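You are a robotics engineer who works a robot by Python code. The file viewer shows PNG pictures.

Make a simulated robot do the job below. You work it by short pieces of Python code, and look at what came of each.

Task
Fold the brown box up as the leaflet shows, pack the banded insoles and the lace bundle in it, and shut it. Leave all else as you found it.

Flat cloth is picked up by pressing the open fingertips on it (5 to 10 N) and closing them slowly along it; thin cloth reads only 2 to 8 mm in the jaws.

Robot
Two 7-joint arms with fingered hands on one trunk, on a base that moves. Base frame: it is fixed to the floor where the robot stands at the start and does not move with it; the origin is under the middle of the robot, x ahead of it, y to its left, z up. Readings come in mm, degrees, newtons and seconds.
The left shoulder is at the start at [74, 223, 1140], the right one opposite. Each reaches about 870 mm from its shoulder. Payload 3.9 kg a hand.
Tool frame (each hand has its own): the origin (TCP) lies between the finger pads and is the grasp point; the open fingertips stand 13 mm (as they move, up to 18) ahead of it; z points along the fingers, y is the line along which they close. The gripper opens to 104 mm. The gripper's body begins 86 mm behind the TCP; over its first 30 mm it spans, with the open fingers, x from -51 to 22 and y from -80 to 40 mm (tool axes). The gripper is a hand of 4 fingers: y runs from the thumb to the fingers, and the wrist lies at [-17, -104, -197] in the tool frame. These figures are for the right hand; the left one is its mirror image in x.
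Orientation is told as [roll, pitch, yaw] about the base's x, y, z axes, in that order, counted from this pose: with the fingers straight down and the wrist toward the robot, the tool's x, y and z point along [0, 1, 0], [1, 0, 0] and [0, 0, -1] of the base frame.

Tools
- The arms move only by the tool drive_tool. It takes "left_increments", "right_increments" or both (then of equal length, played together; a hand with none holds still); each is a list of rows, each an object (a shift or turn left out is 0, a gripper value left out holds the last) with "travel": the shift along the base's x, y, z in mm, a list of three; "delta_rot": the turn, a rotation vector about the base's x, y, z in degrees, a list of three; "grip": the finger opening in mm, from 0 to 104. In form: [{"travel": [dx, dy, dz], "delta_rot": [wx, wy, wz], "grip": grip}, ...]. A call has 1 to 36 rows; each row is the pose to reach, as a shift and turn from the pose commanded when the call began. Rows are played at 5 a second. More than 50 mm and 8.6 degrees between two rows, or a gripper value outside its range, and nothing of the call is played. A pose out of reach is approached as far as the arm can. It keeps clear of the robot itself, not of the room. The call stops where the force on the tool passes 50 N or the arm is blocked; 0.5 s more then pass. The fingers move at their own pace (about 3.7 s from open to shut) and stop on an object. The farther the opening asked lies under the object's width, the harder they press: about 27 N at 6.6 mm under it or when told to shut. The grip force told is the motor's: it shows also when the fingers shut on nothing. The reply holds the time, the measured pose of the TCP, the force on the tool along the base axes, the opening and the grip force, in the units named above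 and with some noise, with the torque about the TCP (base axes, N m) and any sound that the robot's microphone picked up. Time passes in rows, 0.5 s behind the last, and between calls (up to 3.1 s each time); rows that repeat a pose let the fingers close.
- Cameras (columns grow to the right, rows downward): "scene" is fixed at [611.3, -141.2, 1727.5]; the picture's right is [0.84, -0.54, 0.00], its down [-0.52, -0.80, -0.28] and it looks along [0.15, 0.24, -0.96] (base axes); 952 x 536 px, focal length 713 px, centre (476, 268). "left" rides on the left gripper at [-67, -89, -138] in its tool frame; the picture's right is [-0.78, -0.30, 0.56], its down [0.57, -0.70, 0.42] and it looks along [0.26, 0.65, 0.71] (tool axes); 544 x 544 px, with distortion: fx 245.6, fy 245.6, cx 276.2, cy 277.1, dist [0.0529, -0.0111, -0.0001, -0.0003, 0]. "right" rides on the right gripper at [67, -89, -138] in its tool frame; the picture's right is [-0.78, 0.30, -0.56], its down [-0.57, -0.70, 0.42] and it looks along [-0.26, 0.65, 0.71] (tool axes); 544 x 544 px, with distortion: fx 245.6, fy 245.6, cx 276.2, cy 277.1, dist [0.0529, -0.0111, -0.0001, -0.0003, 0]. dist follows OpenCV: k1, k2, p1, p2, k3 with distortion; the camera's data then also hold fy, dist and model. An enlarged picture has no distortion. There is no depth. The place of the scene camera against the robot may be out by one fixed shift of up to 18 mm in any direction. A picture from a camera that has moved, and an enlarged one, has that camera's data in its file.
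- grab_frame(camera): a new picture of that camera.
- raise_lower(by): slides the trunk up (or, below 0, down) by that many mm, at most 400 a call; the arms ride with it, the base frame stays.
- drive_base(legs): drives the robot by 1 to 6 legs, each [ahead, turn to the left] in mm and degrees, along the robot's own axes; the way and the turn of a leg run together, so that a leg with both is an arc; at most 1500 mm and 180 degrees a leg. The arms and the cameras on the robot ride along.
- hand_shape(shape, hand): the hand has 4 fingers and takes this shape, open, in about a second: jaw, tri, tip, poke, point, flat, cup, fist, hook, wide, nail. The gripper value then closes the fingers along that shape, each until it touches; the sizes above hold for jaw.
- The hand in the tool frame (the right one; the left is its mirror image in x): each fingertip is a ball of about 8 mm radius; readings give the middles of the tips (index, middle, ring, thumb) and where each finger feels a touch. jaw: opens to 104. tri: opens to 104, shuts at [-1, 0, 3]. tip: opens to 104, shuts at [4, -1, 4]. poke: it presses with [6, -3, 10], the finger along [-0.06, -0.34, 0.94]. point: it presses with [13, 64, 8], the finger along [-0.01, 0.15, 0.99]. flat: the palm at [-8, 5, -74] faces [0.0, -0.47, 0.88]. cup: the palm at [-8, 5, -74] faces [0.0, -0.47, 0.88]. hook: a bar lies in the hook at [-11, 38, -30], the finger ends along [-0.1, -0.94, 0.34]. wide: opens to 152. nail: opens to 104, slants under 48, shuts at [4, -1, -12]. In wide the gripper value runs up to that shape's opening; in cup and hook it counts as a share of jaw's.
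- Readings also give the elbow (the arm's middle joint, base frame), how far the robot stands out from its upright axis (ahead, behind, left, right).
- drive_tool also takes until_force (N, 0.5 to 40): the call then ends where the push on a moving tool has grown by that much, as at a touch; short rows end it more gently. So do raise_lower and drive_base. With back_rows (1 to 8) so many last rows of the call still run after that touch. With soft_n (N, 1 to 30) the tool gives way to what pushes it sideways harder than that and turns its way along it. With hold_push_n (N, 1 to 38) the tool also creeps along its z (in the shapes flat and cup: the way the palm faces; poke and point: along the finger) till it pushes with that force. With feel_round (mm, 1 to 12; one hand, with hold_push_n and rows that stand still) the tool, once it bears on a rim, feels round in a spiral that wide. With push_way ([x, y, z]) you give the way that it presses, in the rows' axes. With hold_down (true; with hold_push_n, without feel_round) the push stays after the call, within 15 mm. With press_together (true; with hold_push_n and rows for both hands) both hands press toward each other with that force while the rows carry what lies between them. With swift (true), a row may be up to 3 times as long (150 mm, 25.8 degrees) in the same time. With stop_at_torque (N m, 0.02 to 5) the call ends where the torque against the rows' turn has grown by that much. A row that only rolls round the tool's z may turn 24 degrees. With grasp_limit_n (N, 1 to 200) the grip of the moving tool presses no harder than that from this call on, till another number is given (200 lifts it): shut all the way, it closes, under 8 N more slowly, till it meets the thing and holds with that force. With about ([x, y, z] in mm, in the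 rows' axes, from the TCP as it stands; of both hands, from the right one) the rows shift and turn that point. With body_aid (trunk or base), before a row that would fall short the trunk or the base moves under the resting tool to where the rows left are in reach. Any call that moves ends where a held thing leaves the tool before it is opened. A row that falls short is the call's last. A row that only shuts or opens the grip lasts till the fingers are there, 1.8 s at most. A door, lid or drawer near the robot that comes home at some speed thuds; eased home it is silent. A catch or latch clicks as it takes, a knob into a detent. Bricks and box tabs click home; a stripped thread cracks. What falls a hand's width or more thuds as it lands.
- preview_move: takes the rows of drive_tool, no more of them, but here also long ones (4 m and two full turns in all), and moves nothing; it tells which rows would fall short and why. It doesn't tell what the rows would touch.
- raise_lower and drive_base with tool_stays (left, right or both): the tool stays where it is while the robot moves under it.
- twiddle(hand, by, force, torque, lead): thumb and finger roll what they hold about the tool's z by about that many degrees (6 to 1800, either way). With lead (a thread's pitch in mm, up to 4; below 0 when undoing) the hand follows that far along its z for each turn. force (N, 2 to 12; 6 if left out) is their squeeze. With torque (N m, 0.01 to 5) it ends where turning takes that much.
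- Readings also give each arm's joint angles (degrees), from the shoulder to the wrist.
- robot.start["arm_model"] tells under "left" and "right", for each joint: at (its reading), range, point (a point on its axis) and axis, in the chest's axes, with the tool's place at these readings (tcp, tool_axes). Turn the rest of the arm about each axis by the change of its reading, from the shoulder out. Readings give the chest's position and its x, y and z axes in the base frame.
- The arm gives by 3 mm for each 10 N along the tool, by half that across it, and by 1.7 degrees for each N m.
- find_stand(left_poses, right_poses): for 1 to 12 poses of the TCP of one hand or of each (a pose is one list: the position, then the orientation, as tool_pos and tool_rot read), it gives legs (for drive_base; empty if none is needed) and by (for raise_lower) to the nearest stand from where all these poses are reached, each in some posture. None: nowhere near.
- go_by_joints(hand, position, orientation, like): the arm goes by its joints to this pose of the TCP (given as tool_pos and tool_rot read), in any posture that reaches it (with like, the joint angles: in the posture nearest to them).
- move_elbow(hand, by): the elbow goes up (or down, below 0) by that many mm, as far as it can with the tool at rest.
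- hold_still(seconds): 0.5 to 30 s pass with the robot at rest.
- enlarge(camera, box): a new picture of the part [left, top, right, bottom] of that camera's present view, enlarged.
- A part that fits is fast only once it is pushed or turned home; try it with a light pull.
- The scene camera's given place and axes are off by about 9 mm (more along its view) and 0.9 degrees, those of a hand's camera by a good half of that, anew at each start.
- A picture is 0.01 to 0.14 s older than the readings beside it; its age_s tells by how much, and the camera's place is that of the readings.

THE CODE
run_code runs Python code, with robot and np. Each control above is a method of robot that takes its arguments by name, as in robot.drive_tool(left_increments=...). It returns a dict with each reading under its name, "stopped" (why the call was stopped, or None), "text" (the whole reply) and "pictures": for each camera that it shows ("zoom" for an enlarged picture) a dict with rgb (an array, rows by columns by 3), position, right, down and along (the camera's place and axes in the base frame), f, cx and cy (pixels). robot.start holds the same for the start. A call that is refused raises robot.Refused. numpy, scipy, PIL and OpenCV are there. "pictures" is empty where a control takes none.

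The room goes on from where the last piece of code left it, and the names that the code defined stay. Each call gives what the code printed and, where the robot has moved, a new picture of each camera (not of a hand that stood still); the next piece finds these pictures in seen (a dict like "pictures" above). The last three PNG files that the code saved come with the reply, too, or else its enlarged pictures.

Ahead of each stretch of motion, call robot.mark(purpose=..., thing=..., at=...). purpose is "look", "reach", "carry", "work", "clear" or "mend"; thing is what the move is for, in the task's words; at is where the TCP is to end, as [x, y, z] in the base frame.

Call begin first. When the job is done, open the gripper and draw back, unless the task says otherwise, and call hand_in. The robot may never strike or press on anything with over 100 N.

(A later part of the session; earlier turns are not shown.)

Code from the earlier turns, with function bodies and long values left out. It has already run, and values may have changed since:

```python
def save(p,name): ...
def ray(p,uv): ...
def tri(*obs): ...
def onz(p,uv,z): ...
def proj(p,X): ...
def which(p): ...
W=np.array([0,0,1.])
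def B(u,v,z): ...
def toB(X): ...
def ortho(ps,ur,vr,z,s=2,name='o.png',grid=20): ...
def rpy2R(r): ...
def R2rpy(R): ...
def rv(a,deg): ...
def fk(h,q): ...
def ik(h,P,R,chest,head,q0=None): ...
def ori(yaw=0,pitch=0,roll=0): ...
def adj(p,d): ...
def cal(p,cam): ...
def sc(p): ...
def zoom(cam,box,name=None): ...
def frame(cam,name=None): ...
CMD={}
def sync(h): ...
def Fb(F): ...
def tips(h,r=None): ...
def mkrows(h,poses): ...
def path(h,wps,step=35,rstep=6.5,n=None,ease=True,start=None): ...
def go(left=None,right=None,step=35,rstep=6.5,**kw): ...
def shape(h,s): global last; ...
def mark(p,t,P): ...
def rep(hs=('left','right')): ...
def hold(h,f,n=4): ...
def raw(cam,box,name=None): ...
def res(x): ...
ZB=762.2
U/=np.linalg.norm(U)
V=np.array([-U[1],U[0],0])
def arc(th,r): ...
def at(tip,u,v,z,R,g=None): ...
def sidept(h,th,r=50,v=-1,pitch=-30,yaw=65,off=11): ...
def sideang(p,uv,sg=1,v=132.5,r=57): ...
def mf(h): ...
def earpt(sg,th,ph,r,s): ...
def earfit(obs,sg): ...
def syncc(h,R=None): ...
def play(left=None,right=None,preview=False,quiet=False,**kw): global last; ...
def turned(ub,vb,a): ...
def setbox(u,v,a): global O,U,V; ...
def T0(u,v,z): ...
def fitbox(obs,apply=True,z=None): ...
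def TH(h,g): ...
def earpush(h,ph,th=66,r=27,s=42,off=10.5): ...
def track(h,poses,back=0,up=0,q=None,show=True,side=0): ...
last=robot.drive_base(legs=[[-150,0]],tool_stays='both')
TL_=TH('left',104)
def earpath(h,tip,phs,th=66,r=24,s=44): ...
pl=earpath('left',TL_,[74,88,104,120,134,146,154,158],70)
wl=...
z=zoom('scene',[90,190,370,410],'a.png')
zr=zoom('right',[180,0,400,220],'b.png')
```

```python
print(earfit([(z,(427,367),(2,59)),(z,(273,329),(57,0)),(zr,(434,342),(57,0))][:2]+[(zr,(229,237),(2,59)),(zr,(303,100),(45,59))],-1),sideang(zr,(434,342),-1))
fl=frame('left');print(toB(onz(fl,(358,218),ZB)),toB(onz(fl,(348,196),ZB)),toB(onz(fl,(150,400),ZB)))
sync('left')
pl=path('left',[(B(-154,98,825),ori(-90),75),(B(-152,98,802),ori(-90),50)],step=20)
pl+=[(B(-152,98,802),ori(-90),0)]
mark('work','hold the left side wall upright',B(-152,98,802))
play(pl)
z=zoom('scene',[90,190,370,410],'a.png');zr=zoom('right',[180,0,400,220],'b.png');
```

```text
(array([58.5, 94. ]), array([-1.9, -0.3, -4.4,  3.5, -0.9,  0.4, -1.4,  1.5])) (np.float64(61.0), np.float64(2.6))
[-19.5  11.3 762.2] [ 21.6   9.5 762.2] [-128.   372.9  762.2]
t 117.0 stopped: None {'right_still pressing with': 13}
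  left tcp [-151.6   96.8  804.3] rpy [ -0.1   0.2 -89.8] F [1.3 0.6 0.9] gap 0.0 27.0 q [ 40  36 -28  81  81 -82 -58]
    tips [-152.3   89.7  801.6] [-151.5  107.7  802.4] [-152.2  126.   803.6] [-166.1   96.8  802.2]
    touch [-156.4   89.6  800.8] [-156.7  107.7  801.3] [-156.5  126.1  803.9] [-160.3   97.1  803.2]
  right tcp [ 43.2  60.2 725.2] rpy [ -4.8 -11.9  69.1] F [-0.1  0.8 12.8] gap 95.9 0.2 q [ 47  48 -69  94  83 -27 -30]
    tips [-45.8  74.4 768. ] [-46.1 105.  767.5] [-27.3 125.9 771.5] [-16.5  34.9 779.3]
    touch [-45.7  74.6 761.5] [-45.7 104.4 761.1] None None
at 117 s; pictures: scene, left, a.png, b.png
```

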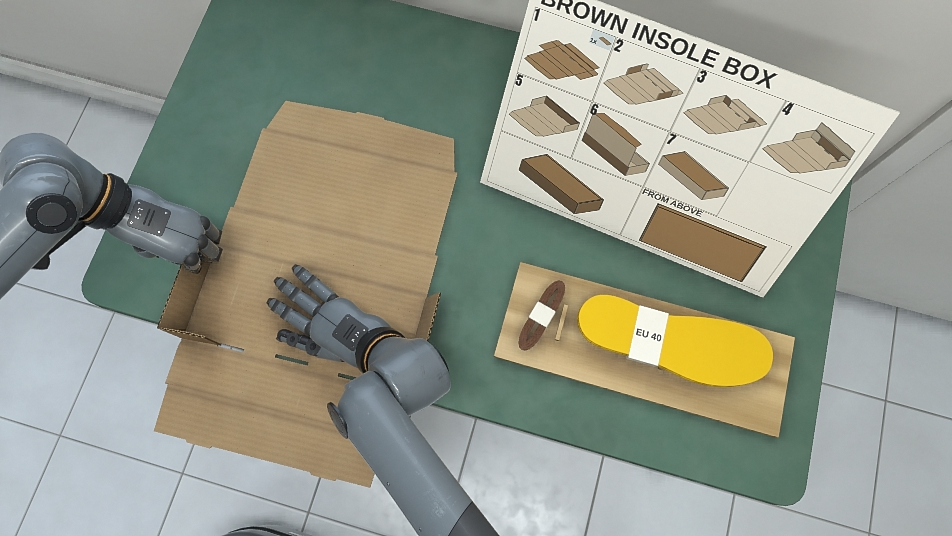

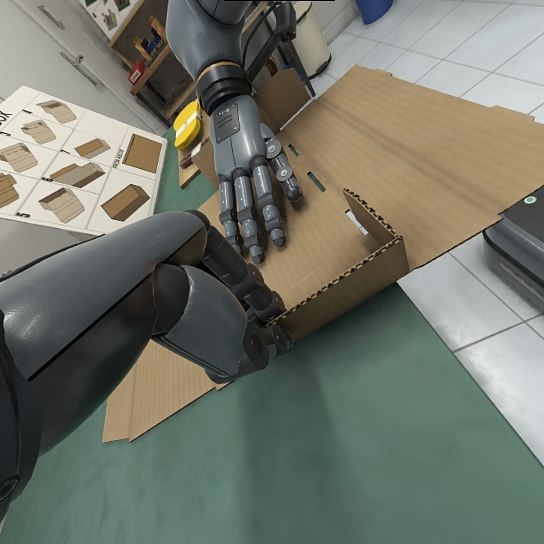

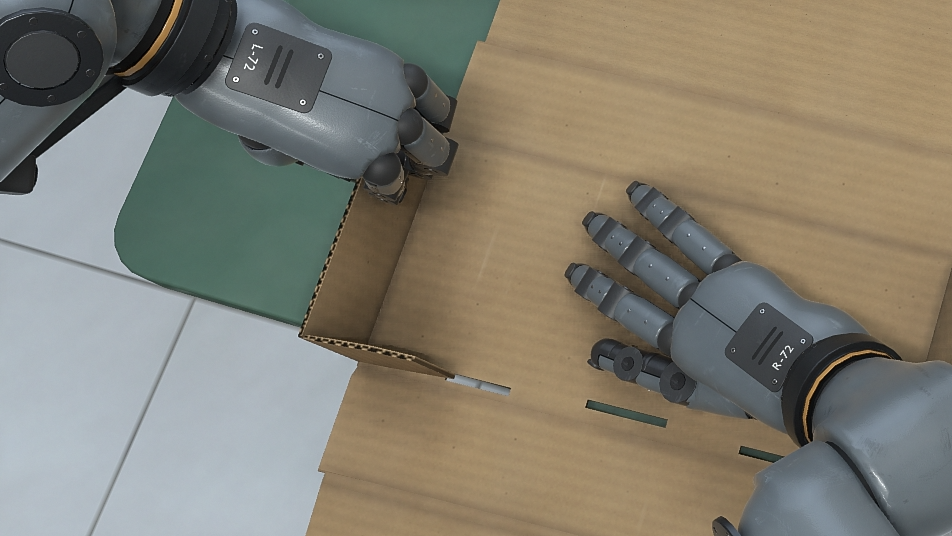

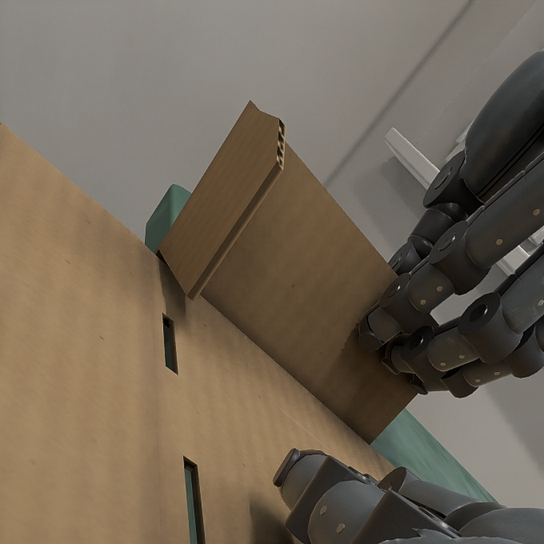

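```python
print(earfit([(z,(300,335),(57,0)),(zr,(251,101),(57,0)),(zr,(190,297),(2,59))],-1))
Pl,Rl=CMD['left']
play([(Pl+U*d,Rl,None) for d in (2.5,5,6.7,6.7,6.7)],hold_push_n=12,hold_down=True)
z=zoom('scene',[90,190,370,410],'a.png');zr=zoom('right',[180,0,400,220],'b.png');zl=zoom('left',[200,40,440,280],'c.png');
```

```text
(array([79.1, 93.2]), array([-3.1,  3.4, -2.4,  2.4, -0.9,  1.1]))
t 118.1 stopped: None {'left_mean force': [-2.28, -0.58, 12.44], 'left_still pressing with': 12, 'right_mean force': [0.97, 0.88, 12.72], 'right_still pressing with': 13}
  left tcp [-145.5   96.1  804.1] rpy [  0.4   0.3 -89.8] F [-2.3 -2.5 12.6] gap 0.0 26.8 q [ 40  36 -28  81  80 -81 -57]
    tips [-146.3   89.   801.4] [-145.5  107.   802.3] [-146.2  125.3  803.6] [-160.    96.1  802. ]
    touch [-150.7   89.3  801.7] [-150.3  107.7  801.5] [-151.3  125.3  803.3] [-154.9   96.1  801.7]
  right tcp [ 43.1  59.8 725.8] rpy [ -4.7 -11.8  69. ] F [-0.2  0.4 12.1] gap 0.1 0.1 q [ 47  48 -69  94  83 -27 -30]
    tips [-45.9  74.1 767. ] [-46.1 104.8 767.9] [-27.3 125.8 771.9] [-16.6  34.7 779.9]
    touch [-45.9  74.7 762. ] [-45.4 104.2 761.2] None None
at 118 s; pictures: scene, right, left, a.png, b.png, c.png
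```

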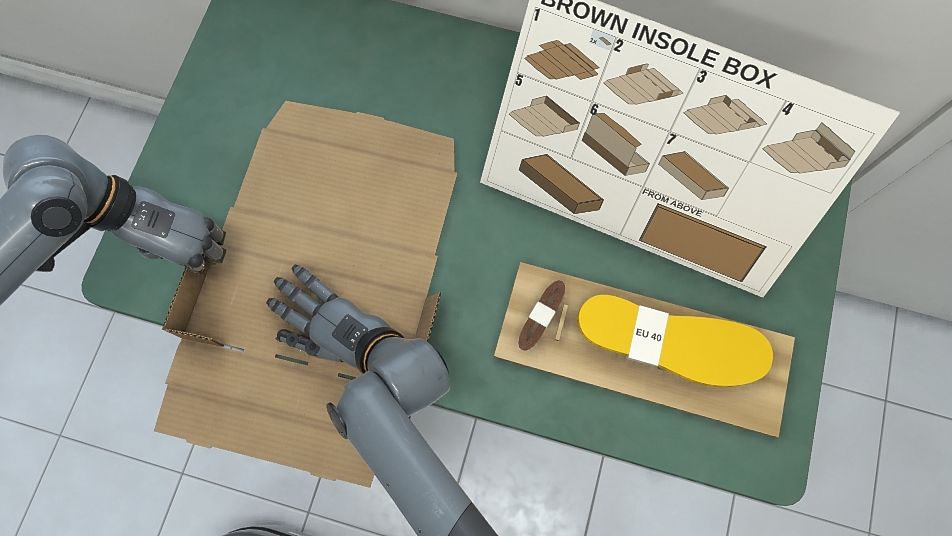

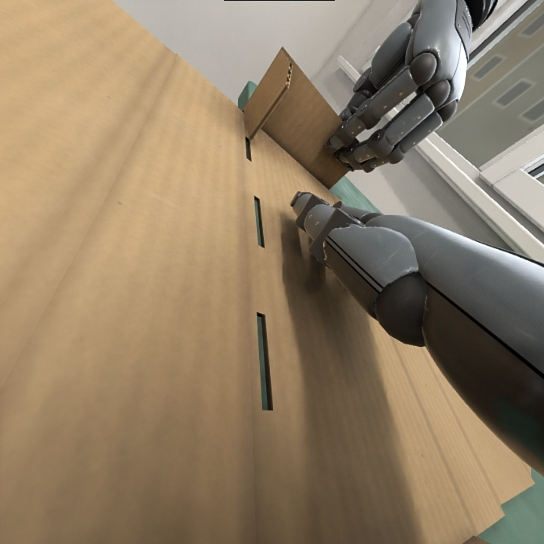

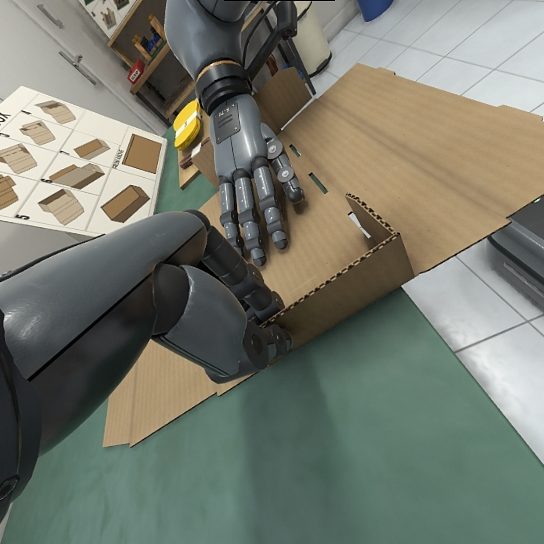

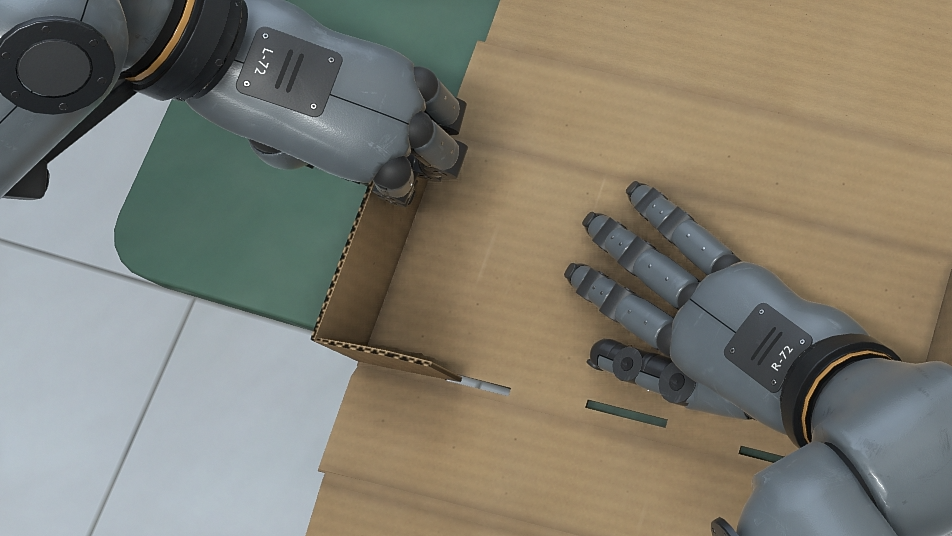

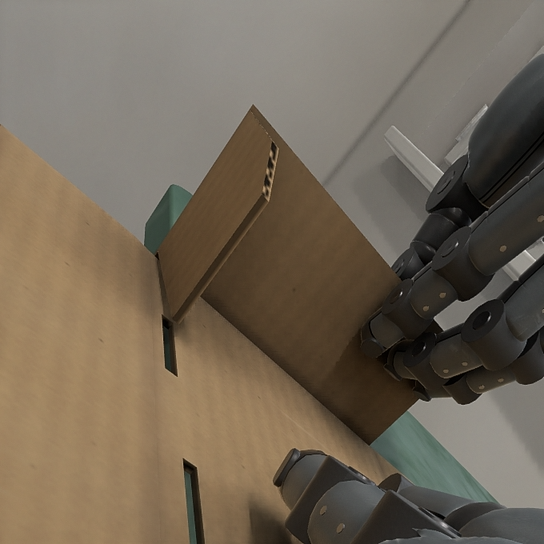

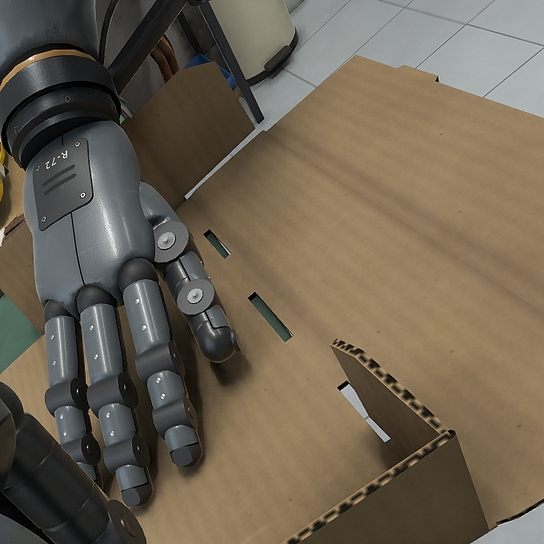

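```python
print(earfit([(z,(313,338),(57,0)),(zr,(253,105),(57,0)),(zr,(175,321),(2,59))],-1))
syncc('right');Pr,Rr=CMD['right'];TR_=np.array([0.3,-60,1.2]);Re=ori(65,-28)
wr=[(Pr+W*35,Rr,None),(Pr+W*95+U*20-V*15,ori(68,-15),None),at(TR_,192,-45,835,Re)]
go(None,wr+[at(TR_,192,-45,778,Re)],preview=True)
mark('reach','right ear of the brown box',at(TR_,192,-45,778,Re)[0])
go(None,wr,quiet=True);shape('right','jaw');sync('right')
go(None,[at(TR_,192,-44,777,Re)],step=22)
z=zoom('scene',[280,260,520,500],'a.png');zl=zoom('left',[200,40,380,220],'b.png');
```

```text
(array([86.7, 94.9]), array([-3.3,  3.5, -5.8,  0.4, -1.3,  1.6]))
preview: ['every row is in reach']
right jaw [[11.7, 59.2, 2.4], [-10.9, 60.3, 4.1], [-34.7, 64.6, -0.6], [11.0, -53.1, 4.0]] 94.7
t 123.0 stopped: None {'left_still pressing with': 12}
  left tcp [-146.4   97.5  804.6] rpy [  0.3   0.2 -89.8] F [ 0.6 -3.  11.9] gap 0.0 26.6 q [ 40  36 -28  81  80 -81 -57]
    tips [-147.2   90.4  801.9] [-146.4  108.4  802.8] [-147.1  126.7  804.1] [-160.9   97.5  802.5]
    touch [-152.1   90.4  801.2] [-152.5  109.2  802.6] [-153.4  126.4  804.7] [-155.5   97.5  802.4]
  right tcp [145.5 -22.2 806.6] rpy [  0.  -28.2  64.6] F [0.1 0.  0. ] gap 99.0 0.1 q [ 20  73 -39 114 124 -29 -65]
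    tips [ 92.3  -9.9 832.5] [100.4  11.7 831.8] [113.5  32.  834.7] [192.5 -44.7 777.5]
at 123 s; pictures: scene, right, a.png, b.png
```

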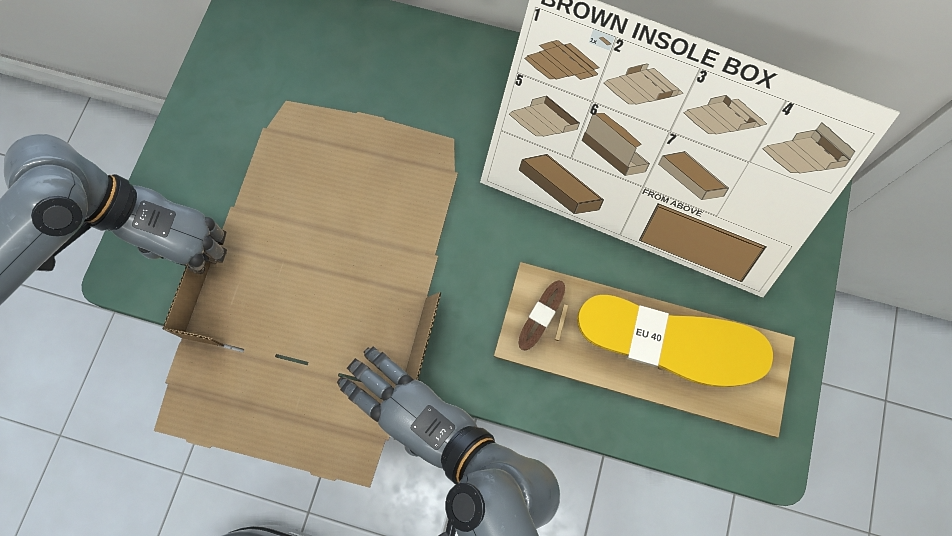

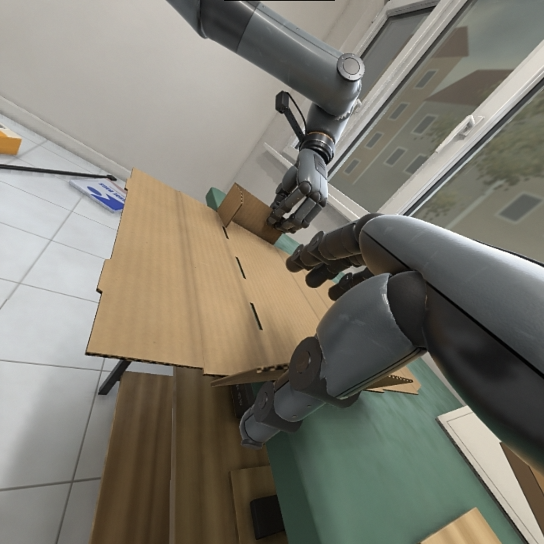

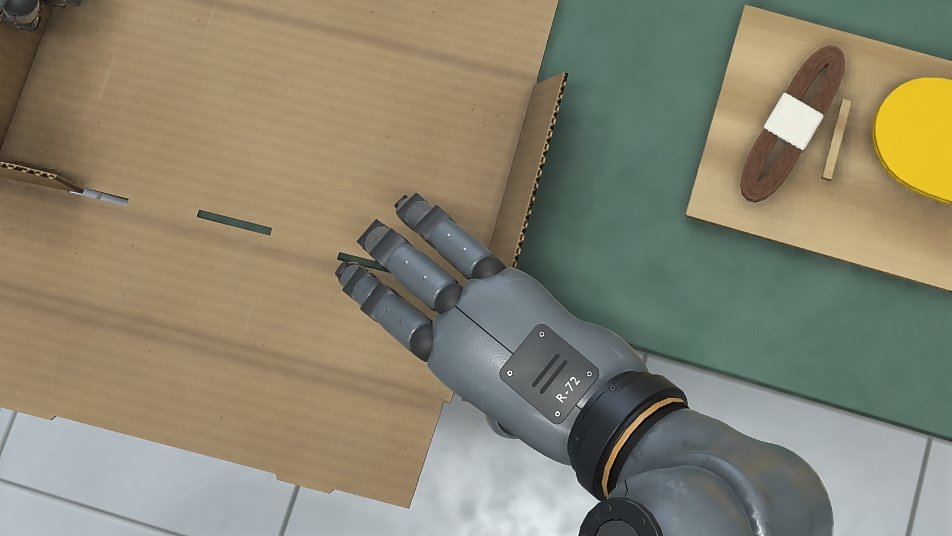

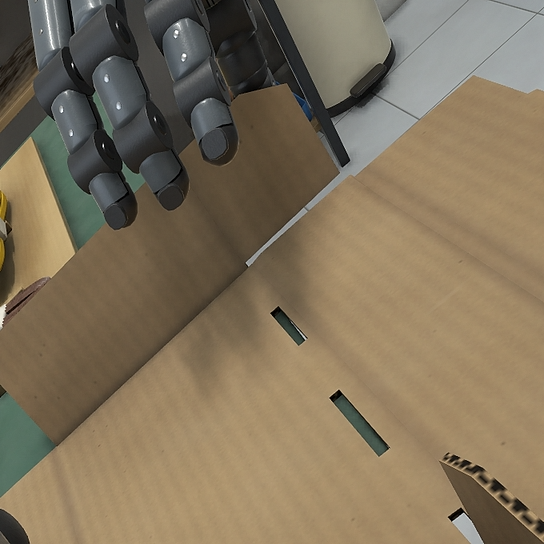

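```python
print(sideang(z,(566,73)))
def earR(phs,th=67):
    return [at(TR_,*earpush('right',ph,th+np.interp(ph,[-10,10,50,90,150],[0,9,8,2,-3]),np.interp(ph,[20,90],[24,13]),np.interp(ph,[20,90],[44,47])),ori(np.interp(ph,[-15,160],[65,10]),-28)) for ph in phs]
sync('right');pr=earR([-18,-8,3,14,28,44,58])
play(right=pr+earR([90,120,150]),preview=True)
mark('work','fold the right ear in',earR([150])[0][0])
play(right=pr)
z=zoom('scene',[280,260,520,500],'a.png');zl=zoom('left',[200,40,380,220],'b.png');
```

```text
(np.float64(68.5), np.float64(1.6))
preview: ['every row is in reach']
t 124.9 stopped: None {'left_still pressing with': 12}
  left tcp [-146.4   97.7  804.5] rpy [  0.3   0.2 -89.8] F [-2.2 -3.  11.1] gap 0.0 27.5 q [ 40  36 -28  81  80 -81 -57]
    tips [-147.1   90.6  801.8] [-146.3  108.6  802.7] [-147.   126.9  804. ] [-160.9   97.7  802.4]
    touch [-152.3   90.2  801.9] [-151.8  108.5  802.7] [-152.1  126.5  804.9] [-154.7   97.9  802.4]
  right tcp [ 89.9   6.4 816.4] rpy [  0.  -27.8  42.2] F [ 1.2  0.1 -0.3] gap 97.1 0.1 q [  7  51 -36 122  35 -27   9]
    tips [ 45.2  38.1 841.9] [ 61.   55.  841.2] [ 80.8  68.8 844.1] [126.2 -33.6 788.4]
    touch None None None [117.5 -27.4 808.9]
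at 127 s; pictures: scene, right, a.png, b.png
```

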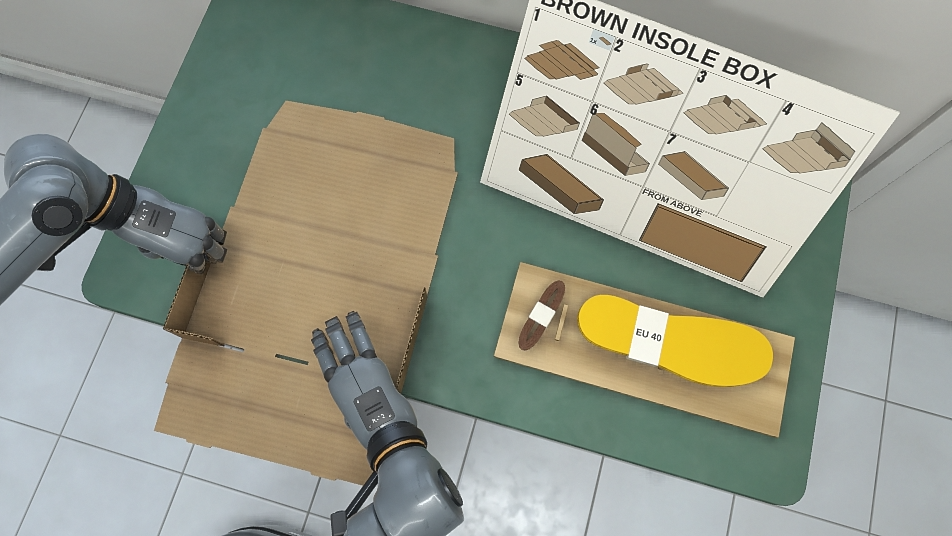

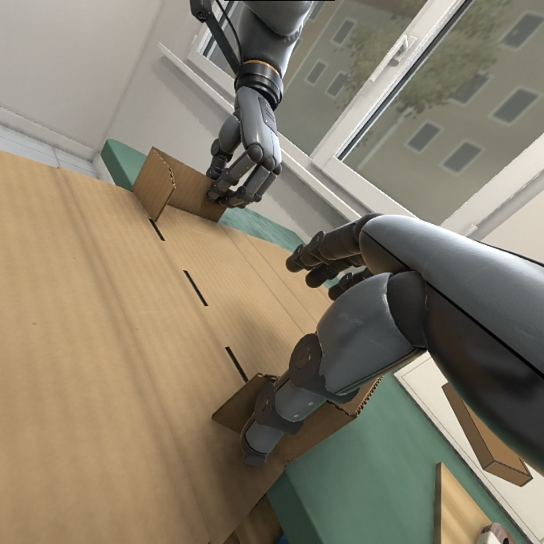

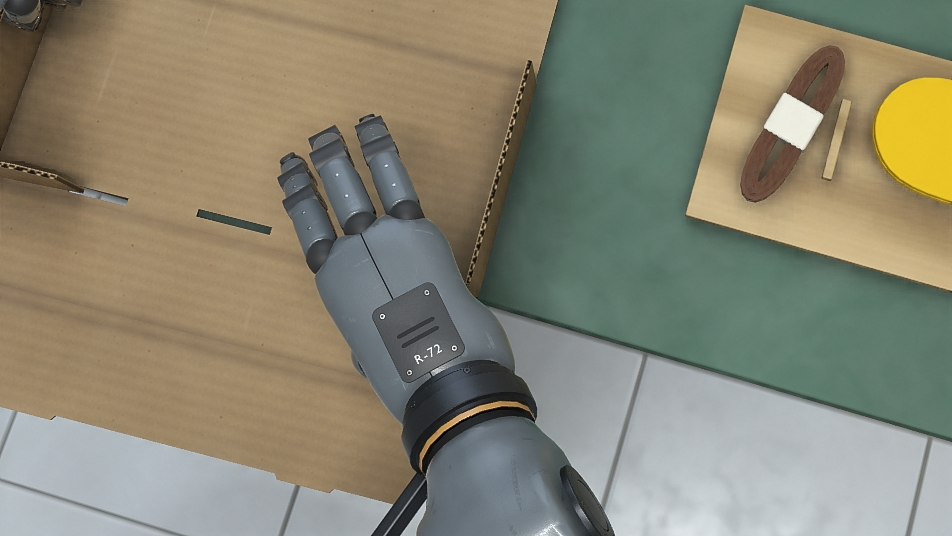

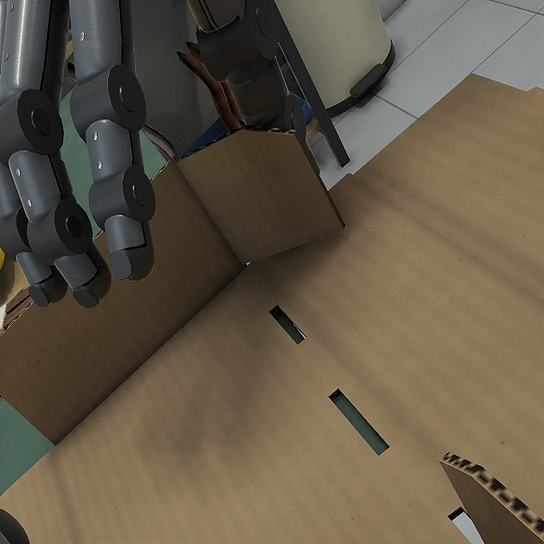

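```python
pr=earR([66,80,96,112,126,138,147,152])
play(right=pr)
z=zoom('scene',[280,260,520,500],'a.png');zl=zoom('left',[180,60,360,240],'b.png');
```

```text
t 130.4 stopped: None {'left_still pressing with': 12}
  left tcp [-146.6   97.8  804.5] rpy [  0.4   0.2 -89.7] F [-0.8 -2.3 11.7] gap 0.0 26.3 q [ 40  36 -28  81  80 -81 -57]
    tips [-147.4   90.7  801.8] [-146.6  108.7  802.7] [-147.3  127.   804. ] [-161.2   97.9  802.4]
    touch [-152.6   90.5  801.7] [-152.8  109.   802.4] [-152.6  126.8  805.6] [-155.7   96.9  802.8]
  right tcp [116.7  87.6 814.3] rpy [  0.3 -27.7  12.7] F [-0.8 -1.   0.7] gap 97.1 0.1 q [  5  20 -27 109  -4 -42  26]
    tips [ 93.5 137.2 839.7] [115.4 144.2 839. ] [139.5 146.6 841.7] [129.9  30.7 786.1]
    touch None None None [136.8  34.5 783.9]
at 133 s; pictures: scene, right, a.png, b.png
```

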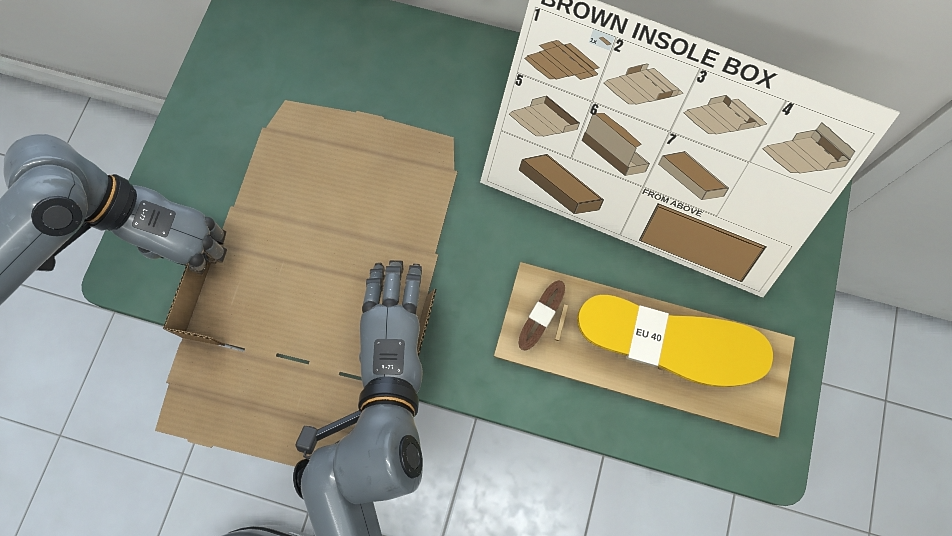

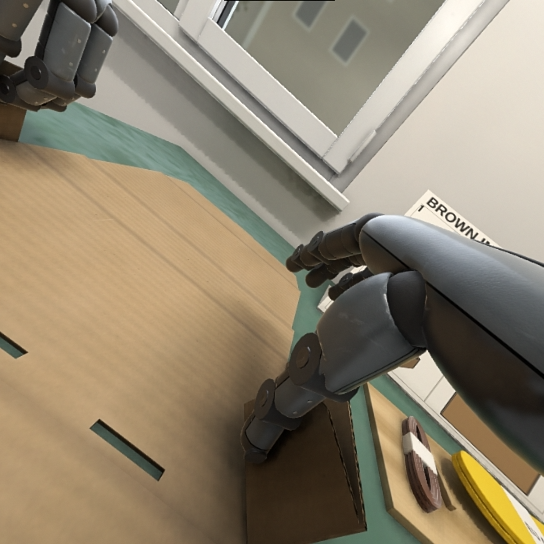

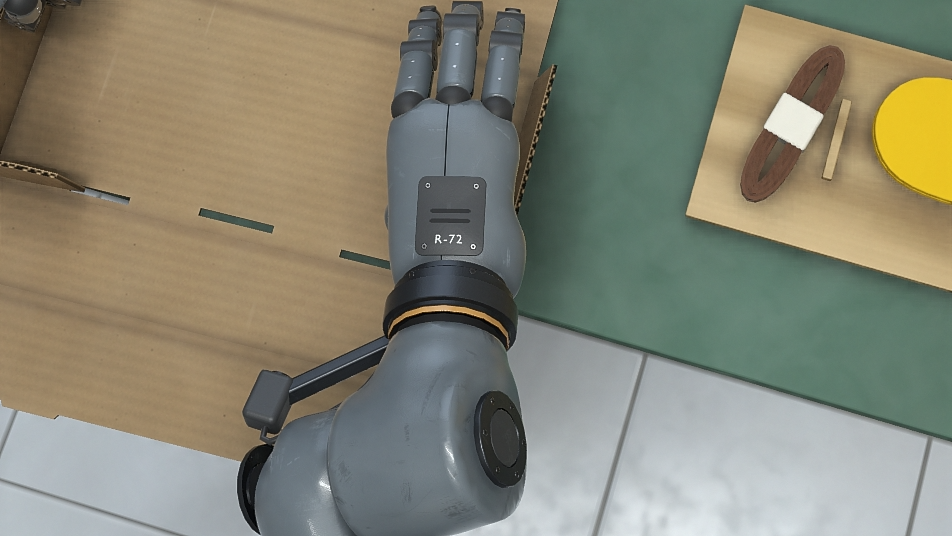

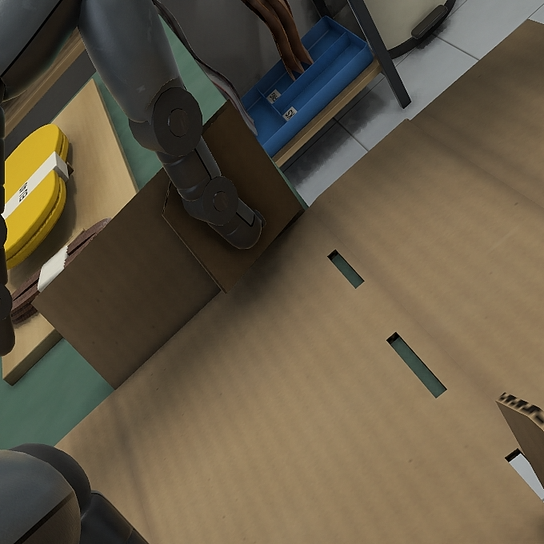

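```python
from scipy.optimize import brentq
FING=[((14,26,-79),(43,26,19.5),(12,59,3),(7,8,4)),((-11,31,-78),(47,29,21),(-11,60,4),(-11,8,4)),((-36,26,-80),(44,27,20),(-35,60,0),(-30,8,0))]
def spheres(h,g):
    x=g/104;S=[]
    for m,L,a,b in FING:
        m=np.array(m,float);t=np.array(b)+(np.array(a)-b)*x;d=t[1:]-m[1:];r=min(np.linalg.norm(d),sum(L)-.05)
        ch=lambda q:np.cumsum([L[0],L[1]*np.exp(-1j*q),L[2]*np.exp(-1.7j*q)])
        q=brentq(lambda q:abs(ch(q)[-1])-r,0,2);c=ch(q);c=c*np.exp(1j*(np.arctan2(d[0],d[1])-np.angle(c[-1])))
        for k,rad in ((2,9),(1,10),(0,11)): S.append((np.array([m[0]+(t[0]-m[0])*(k+2)/4,m[1]+c[k].imag,m[2]+c[k].real]),rad))
    S.append((np.array([0,-9-51*x,3-2*x]),8.5))
    if h=='left': S=[(p*[-1,1,1],r) for p,r in S]
    return S
def frontgeo(tf,be):
    d=lambda a:np.array([0,-np.cos(np.radians(a)),np.sin(np.radians(a))])
    h0=np.array([0,-1.5,760.7]);h1=h0+58.2*d(tf);h2=h1+6*d(tf+be/2);return h0,h1,h2,d(tf+be),d(tf+be-90),d(tf),d(tf-90)
def frontpose(tf,be,s,pitch,yaw,g,u,gap=0,show=False):
    h0,h1,h2,e,n,e0,n0=frontgeo(tf,be);R=ori(yaw,pitch);M=np.array([U,V,W])@R;S=[(M@p,r) for p,r in spheres('right',g)]
    P=h2+s*e-S[3][0];P[0]=u-S[3][0][0]
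    P=P+n*(gap+max(r+1.5-(P+p-h2)@n for p,r in S[:9] if (P+p-h2)@e<60))
    th=P+S[9][0]
    if show: print(tf,be,'tcp',P,'tips s',np.array([(P+S[i][0]-h2)@e for i in (0,3,6)]),'off',np.array([(P+S[i][0]-h2)@n for i in (0,3,6)]),'thumb',th,'r,off',np.array([(th-h0)@e0,(th-h0)@n0]))
    return (B(*P),R,g)
FA=[(-2,0,36,-65,40,104,-85,7),(4,0,35,-65,40,104,-85),(12,0,33,-65,39,104,-85),(22,0,31,-65,37,104,-84),(33,0,31,-64,34,104,-82),(45,0,33,-63,30,104,-79),(57,0,36,-62,26,104,-75),(69,0,40,-60,22,104,-70),(80,0,43,-58,18,104,-65),(87,0,45,-56,15,104,-62),(90,0,46,-55,14,104,-60)]
FB=[(90,10,46,-54,12,99,-59),(90,25,46,-51,9,93,-58),(90,42,46,-47,6,87,-57),(90,60,46,-42,3,81,-56),(90,76,46,-35,1,75,-55),(90,90,45,-29,0,69,-55),(90,105,45,-20,0,58,-55),(90,120,45,-10,0,48,-55),(90,140,44,-3,0,36,-55),(90,160,42,0,0,24,-55),(90,180,40,0,0,10,-55)]
pa=[frontpose(*a,show=True) for a in FA];pb=[frontpose(*a,show=True) for a in FB]
sync('right')
P0_,Rp,_=pa[0]
wr=[at(TR_,*earpush('right',120,68,14,52),ori(18,-28)),at(TR_,*earpush('right',95,69,15,66),ori(24,-28)),at(TR_,*earpush('right',88,69,20,80),ori(28,-30)),at(TR_,20,-110,800,ori(36,-45)),at(TR_,-30,-175,755,ori(40,-58)),(P0_-V*48+U*25+W*12,Rp,None),(P0_-V*25+U*12,Rp,None),pa[0]]
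pw=path('right',wr);print(len(pw))
for P,R,g in pw: print([toB(P+R@spheres('right',104)[i][0]).round().tolist() for i in (9,0,6)])
play(right=pw,preview=True);play(right=pw[::3]+pa+pb,preview=True)
print(toB(last['chest position']));HD=last['robot x, y, heading'][2];_=track('right',pw[::4]+pa[::2]+pb[::2])
```

```text
-2 0 tcp [ -74.8 -129.7  668.6] tips s [51.8 36.  23.3] off [35.9 36.  34.7] thumb [ -59.1 -148.4  613.8] r,off [151.9 141.7]
4 0 tcp [ -74.8 -131.6  688.2] tips s [50.7 35.  22.5] off [28.3 26.8 24.2] thumb [ -59.1 -150.3  633.4] r,off [139.6 137.3]
12 0 tcp [ -75.3 -130.9  705.1] tips s [48.1 33.  21.3] off [27.4 23.7 19.5] thumb [ -59.9 -149.9  650.2] r,off [122.2 138.9]
22 0 tcp [ -75.3 -127.4  724.3] tips s [44.6 31.  20.9] off [26.9 20.9 15. ] thumb [ -60.6 -146.9  669.5] r,off [100.6 139. ]
33 0 tcp [ -74.4 -122.5  744.6] tips s [42.5 31.  23.2] off [26.8 18.8 11.7] thumb [ -60.2 -143.6  690.2] r,off [ 80.8 136.5]
45 0 tcp [ -73.1 -115.2  765. ] tips s [41.6 33.  28. ] off [27.4 18.1 10.5] thumb [ -60.  -138.   711.1] r,off [ 61.4 131.6]
57 0 tcp [ -71.  -104.2  784. ] tips s [41.8 36.  33.6] off [27.4 17.7 10.5] thumb [ -59.  -128.7  730.6] r,off [ 44.  123.1]
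69 0 tcp [-67.7 -89.5 802.1] tips s [43.2 40.  39.8] off [26.  16.6 10.5] thumb [ -56.7 -116.5  749.6] r,off [ 30.9 111.3]
80 0 tcp [-64.6 -71.7 814.9] tips s [44.1 43.  44.4] off [23.3 15.  10.5] thumb [ -55.  -101.2  763.5] r,off [20.1 97.7]
87 0 tcp [-63.1 -59.3 821.5] tips s [45.1 45.  47.1] off [20.9 13.6 10.5] thumb [-54.6 -90.9 771.2] r,off [15.2 88.7]
90 0 tcp [-61.6 -53.9 824. ] tips s [45.8 46.  48.3] off [20.  13.1 10.5] thumb [-53.4 -86.5 774.3] r,off [13.6 85. ]
90 10 tcp [-62.1 -43.2 828.1] tips s [44.7 46.  48.6] off [17.7 11.8 10.5] thumb [-55.2 -75.4 780.9] r,off [20.2 73.9]
90 25 tcp [-63.  -28.9 831. ] tips s [43.9 46.  48.5] off [14.8 10.5 11. ] thumb [-57.8 -62.  787.8] r,off [27.1 60.5]
90 42 tcp [-64.  -15.4 830.8] tips s [43.6 46.  47.7] off [13.1 10.5 12.7] thumb [-60.4 -49.4 792.1] r,off [31.4 47.9]
90 60 tcp [-65.   -3.2 826.7] tips s [44.1 46.  46.2] off [11.7 10.5 13.8] thumb [-63.1 -38.3 793. ] r,off [32.3 36.8]
90 76 tcp [-65.3   4.5 822.1] tips s [44.7 46.  44.9] off [11.  10.5 14.1] thumb [-64.7 -32.1 794.6] r,off [33.9 30.6]
90 90 tcp [-66.    8.6 816.5] tips s [44.1 45.  43.1] off [10.8 10.5 14. ] thumb [-66.  -28.  794.3] r,off [33.6 26.5]
90 105 tcp [-66.   13.3 812.2] tips s [44.2 45.  42.7] off [10.6 10.5 13.8] thumb [-66.  -21.2 797.6] r,off [36.9 19.7]
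90 120 tcp [-66.   15.7 806.9] tips s [44.3 45.  42.4] off [10.6 10.5 13.6] thumb [-66.  -16.  799.2] r,off [38.5 14.5]
90 140 tcp [-66.   14.3 796.7] tips s [43.5 44.  40.8] off [10.5 10.6 13. ] thumb [-66.  -12.2 793. ] r,off [32.3 10.7]
90 160 tcp [-66.    8.8 788.1] tips s [41.7 42.  38.2] off [10.5 10.6 12. ] thumb [-66.  -12.  785.6] r,off [24.9 10.5]
90 180 tcp [-66.    2.1 782.9] tips s [39.9 40.  36. ] off [10.5 10.6 10.6] thumb [-66.  -11.8 780.1] r,off [19.4 10.3]
16
[[116.0, 23.0, 791.0], [74.0, 121.0, 845.0], [120.0, 134.0, 848.0]]
[[104.0, 7.0, 795.0], [55.0, 102.0, 850.0], [100.0, 118.0, 853.0]]
[[92.0, -8.0, 802.0], [36.0, 83.0, 857.0], [79.0, 102.0, 860.0]]
[[79.0, -20.0, 808.0], [19.0, 64.0, 868.0], [60.0, 86.0, 871.0]]
[[63.0, -43.0, 807.0], [1.0, 35.0, 873.0], [41.0, 59.0, 876.0]]
[[44.0, -73.0, 804.0], [-18.0, -2.0, 878.0], [22.0, 23.0, 881.0]]
[[24.0, -105.0, 801.0], [-36.0, -41.0, 882.0], [2.0, -15.0, 885.0]]
[[-0.0, -136.0, 791.0], [-58.0, -82.0, 880.0], [-19.0, -54.0, 883.0]]
[[-23.0, -166.0, 768.0], [-77.0, -120.0, 866.0], [-39.0, -92.0, 868.0]]
[[-31.0, -179.0, 743.0], [-81.0, -139.0, 844.0], [-43.0, -110.0, 847.0]]
[[-33.0, -187.0, 704.0], [-80.0, -151.0, 808.0], [-42.0, -122.0, 810.0]]
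[[-34.0, -193.0, 664.0], [-78.0, -159.0, 770.0], [-41.0, -131.0, 773.0]]
[[-34.0, -196.0, 635.0], [-77.0, -164.0, 742.0], [-39.0, -135.0, 744.0]]
[[-37.0, -191.0, 619.0], [-80.0, -158.0, 726.0], [-43.0, -130.0, 728.0]]
[[-50.0, -168.0, 614.0], [-92.0, -136.0, 721.0], [-55.0, -108.0, 723.0]]
[[-59.0, -148.0, 614.0], [-102.0, -116.0, 721.0], [-64.0, -88.0, 723.0]]
preview: ['every row is in reach']
preview: ['every row is in reach']
[ -23.2 -517.8 1138.5]
   [  4  21 -29 112  -2 -42  25] 0.0 elbow [ 296. -413.  867.] wrist [169. -99. 945.]
   [ -3  30 -36 124   2 -32  21] 0.0 elbow [ 332. -454.  878.] wrist [ 155. -161.  944.]
   [-30  23 -46 123  -7   7   2] 0.0 elbow [ 279. -599.  893.] wrist [ 109. -300.  843.]
   [-26  18 -49  91  -1  42  -5] 0.0 elbow [ 259. -577.  878.] wrist [ 106. -337.  679.]
   [-17  11 -48  80   1  42  -6] 0.0 elbow [ 233. -529.  858.] wrist [  81. -289.  657.]
   [-21  13 -48  89   0  36  -6] 0.0 elbow [ 236. -551.  864.] wrist [  78. -293.  693.]
   [-27   9 -46  99  -3  28  -9] 0.0 elbow [ 216. -579.  873.] wrist [  64. -298.  737.]
   [-34   1 -45 106  -6  20 -14] 0.0 elbow [ 167. -604.  887.] wrist [  42. -297.  784.]
   [-40 -12 -44 110 -10  10 -19] 0.0 elbow [ 103. -606.  905.] wrist [  20. -278.  830.]
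   [-43 -20 -45 110 -13   6 -23] 0.0 elbow [  65. -599.  920.] wrist [   8. -264.  851.]
   [-42 -21 -45 116  21   0 -58] 2.8 elbow [  60. -594.  921.] wrist [   2. -256.  856.]
   [ -13    2  -40  120  126   35 -135] 0.0 elbow [ 193. -501.  851.] wrist [ -25. -227.  888.]
   [  -7   -4  -36  116  137   49 -146] 0.0 elbow [ 162. -468.  851.] wrist [ -45. -193.  923.]
   [  -1  -11  -30  112  148   63 -157] 0.0 elbow [ 134. -432.  857.] wrist [ -49. -152.  961.]
   [   8  -18  -20  104  154   78 -165] 0.0 elbow [ 105. -392.  872.] wrist [ -49. -100.  987.]
   [   6  -18  -20  103  155   79 -166] 0.0 elbow [ 105. -397.  871.] wrist [ -49. -102.  979.]
at 136 s; pictures: scene
```

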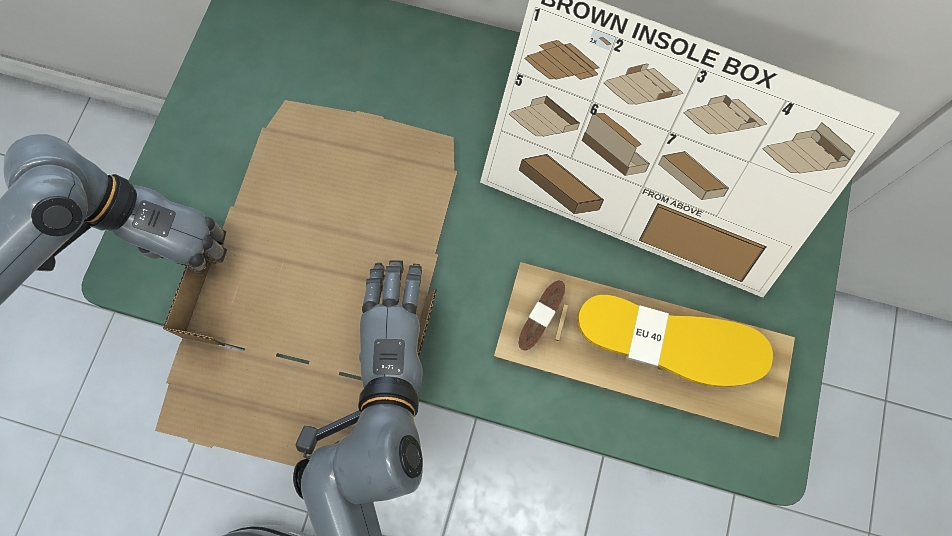

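```python
wr=[at(TR_,*earpush('right',125,68,14,54),ori(18,-28)),at(TR_,*earpush('right',102,69,15,72),ori(24,-28)),at(TR_,*earpush('right',88,69,20,88),ori(28,-30)),at(TR_,20,-115,800,ori(36,-45)),at(TR_,-25,-190,755,ori(40,-58)),(P0_-V*60+U*28+W*12,Rp,None),(P0_-V*40+U*18,Rp,None)]
pw=path('right',wr,step=30)
mark('reach','front wall of the brown box',pw[-1][0])
play(right=pw)
z=zoom('scene',[140,250,480,500],'a.png');zl=zoom('left',[220,50,440,270],'b.png');
```

```text
t 141.1 stopped: None {'left_still pressing with': 12}
  left tcp [-145.4   98.4  804. ] rpy [  0.4   0.2 -89.7] F [-2.  -1.4 12.4] gap 0.0 27.1 q [ 40  36 -28  81  80 -81 -57]
    tips [-146.2   91.4  801.3] [-145.4  109.3  802.2] [-146.1  127.6  803.5] [-159.9   98.5  801.9]
    touch [-150.7   91.5  800.8] [-152.   109.9  801.9] [-151.3  128.1  802.9] [-154.4   98.5  802.4]
  right tcp [ -56.  -168.8  670.6] rpy [ -0.4 -65.   40. ] F [-0.6  0.4 -0.6] gap 93.2 0.0 q [-24  14 -47  84  -4  45  -4]
    tips [ -82.5 -155.4  723.2] [ -66.  -139.3  723.9] [ -44.9 -127.2  724.4] [ -40.8 -187.5  615.5]
at 143 s; pictures: scene, right, a.png, b.png
```

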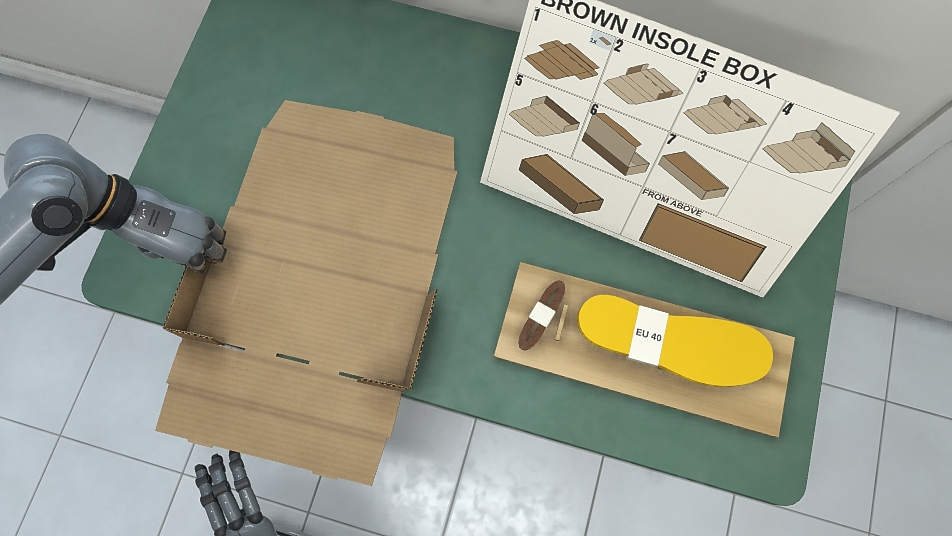

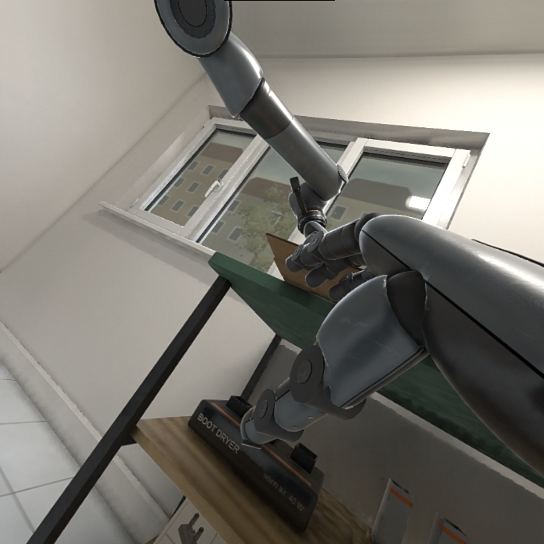

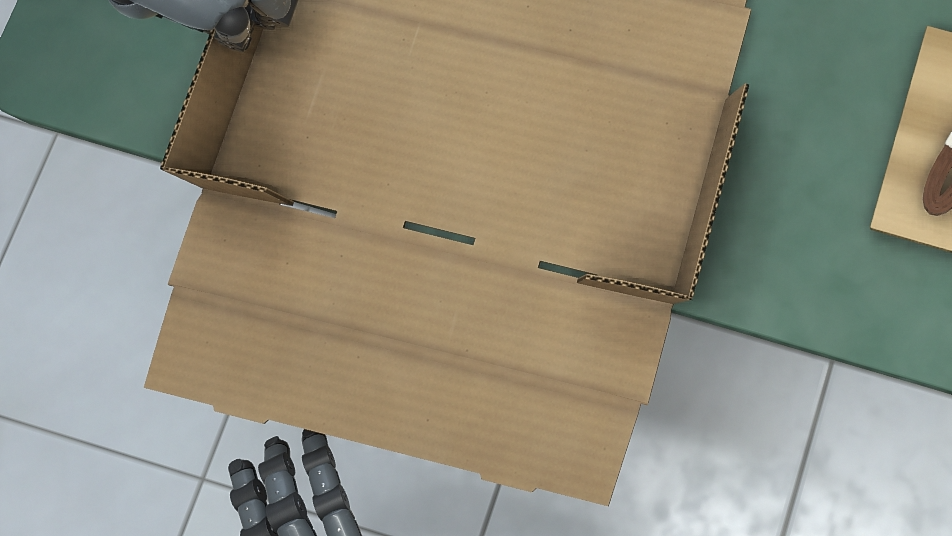

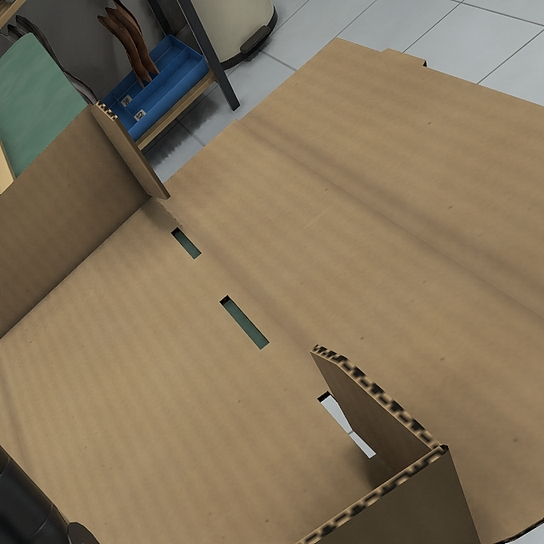

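```python
fitbox([(z,(404,224.5),(-22.7,8.6)),(z,(475,241.5),(22.7,8.6)),(z,(539,264),(65.8,4.6)),(z,(336.5,214.5),(-65.8,4.6)),(z,(750,9),(151,194))])
print(sideang(z,(746,85)),earfit([(z,(692,298),(57,0)),(z,(577,282),(2,59))],1))
syncc('left');mark('work','hold the left side wall upright',CMD['left'][0]);hold('left',22,3)
sync('right');pa=[frontpose(*a) for a in FA]
pr=[(pa[0][0]-V*32+U*14,pa[0][1],104),(pa[0][0]-V*14+U*6,pa[0][1],104)]+pa
mark('work','fold the front wall up',pr[-1][0])
play(right=pr)
z=zoom('scene',[140,250,480,500],'a.png');zl=zoom('left',[220,50,440,270],'b.png');
```

```text
box shift [0.6 2.2] turn 0.55 res [0.3 0.3 0.5 0.3 0.3]
(np.float64(74.5), np.float64(1.3)) (array([73.8, 87.9]), array([-1. ,  2.1,  2.6,  0.6]))
t 146.6 stopped: None {'left_mean force': [-2.1, 0.16, 17.76], 'left_still pressing with': 22, 'right_mean force': [0.0, 0.03, 0.22]}
  left tcp [-144.2   97.9  802.5] rpy [  0.6   0.2 -90.2] F [-1.3 -1.  22.5] gap 0.0 27.2 q [ 40  36 -28  81  80 -81 -57]
    tips [-145.    90.8  799.7] [-144.1  108.8  800.7] [-144.6  127.1  802.1] [-158.7   98.   800.4]
    touch [-150.8   90.9  799.6] [-149.5  108.8  800.5] [-150.2  127.1  801.9] [-152.8   98.   800.8]
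  right tcp [ -57.4 -171.9  671.9] rpy [ -0.5 -65.1  39.6] F [-0.6 -0.4  0.2] gap 93.2 0.1 q [-24  14 -47  84  -4  45  -4]
    tips [ -83.8 -158.4  724.5] [ -67.2 -142.4  725.3] [ -45.9 -130.5  725.8] [ -42.5 -190.6  616.8]
t 151.7 stopped: None {'left_still pressing with': 22}
  left tcp [-145.    98.   801.1] rpy [  0.6   0.2 -90.2] F [-2.2 -0.6 22.4] gap 0.0 26.9 q [ 40  36 -28  81  80 -81 -58]
    tips [-145.2   90.9  797.6] [-147.   108.7  800.7] [-148.2  126.5  802.3] [-159.4   97.2  798.9]
    touch [-149.4   90.5  797.5] [-151.5  107.9  799. ] [-155.1  126.3  801.7] [-154.6   98.6  800. ]
  right tcp [-61.7 -54.9 824.4] rpy [  0.7 -55.2  13.3] F [-0.1 -2.8 -1.3] gap 93.2 0.0 q [ -17   13  -43  124  111   24 -116]
    tips [-81.3 -22.9 871.7] [-60.4 -15.4 872.1] [-35.4 -11.7 875.3] [-53.9 -88.2 774. ]
    touch None [-56.4  -6.5 869.8] [-32.5  -2.6 875. ] None
at 154 s; pictures: scene, right, a.png, b.png
```

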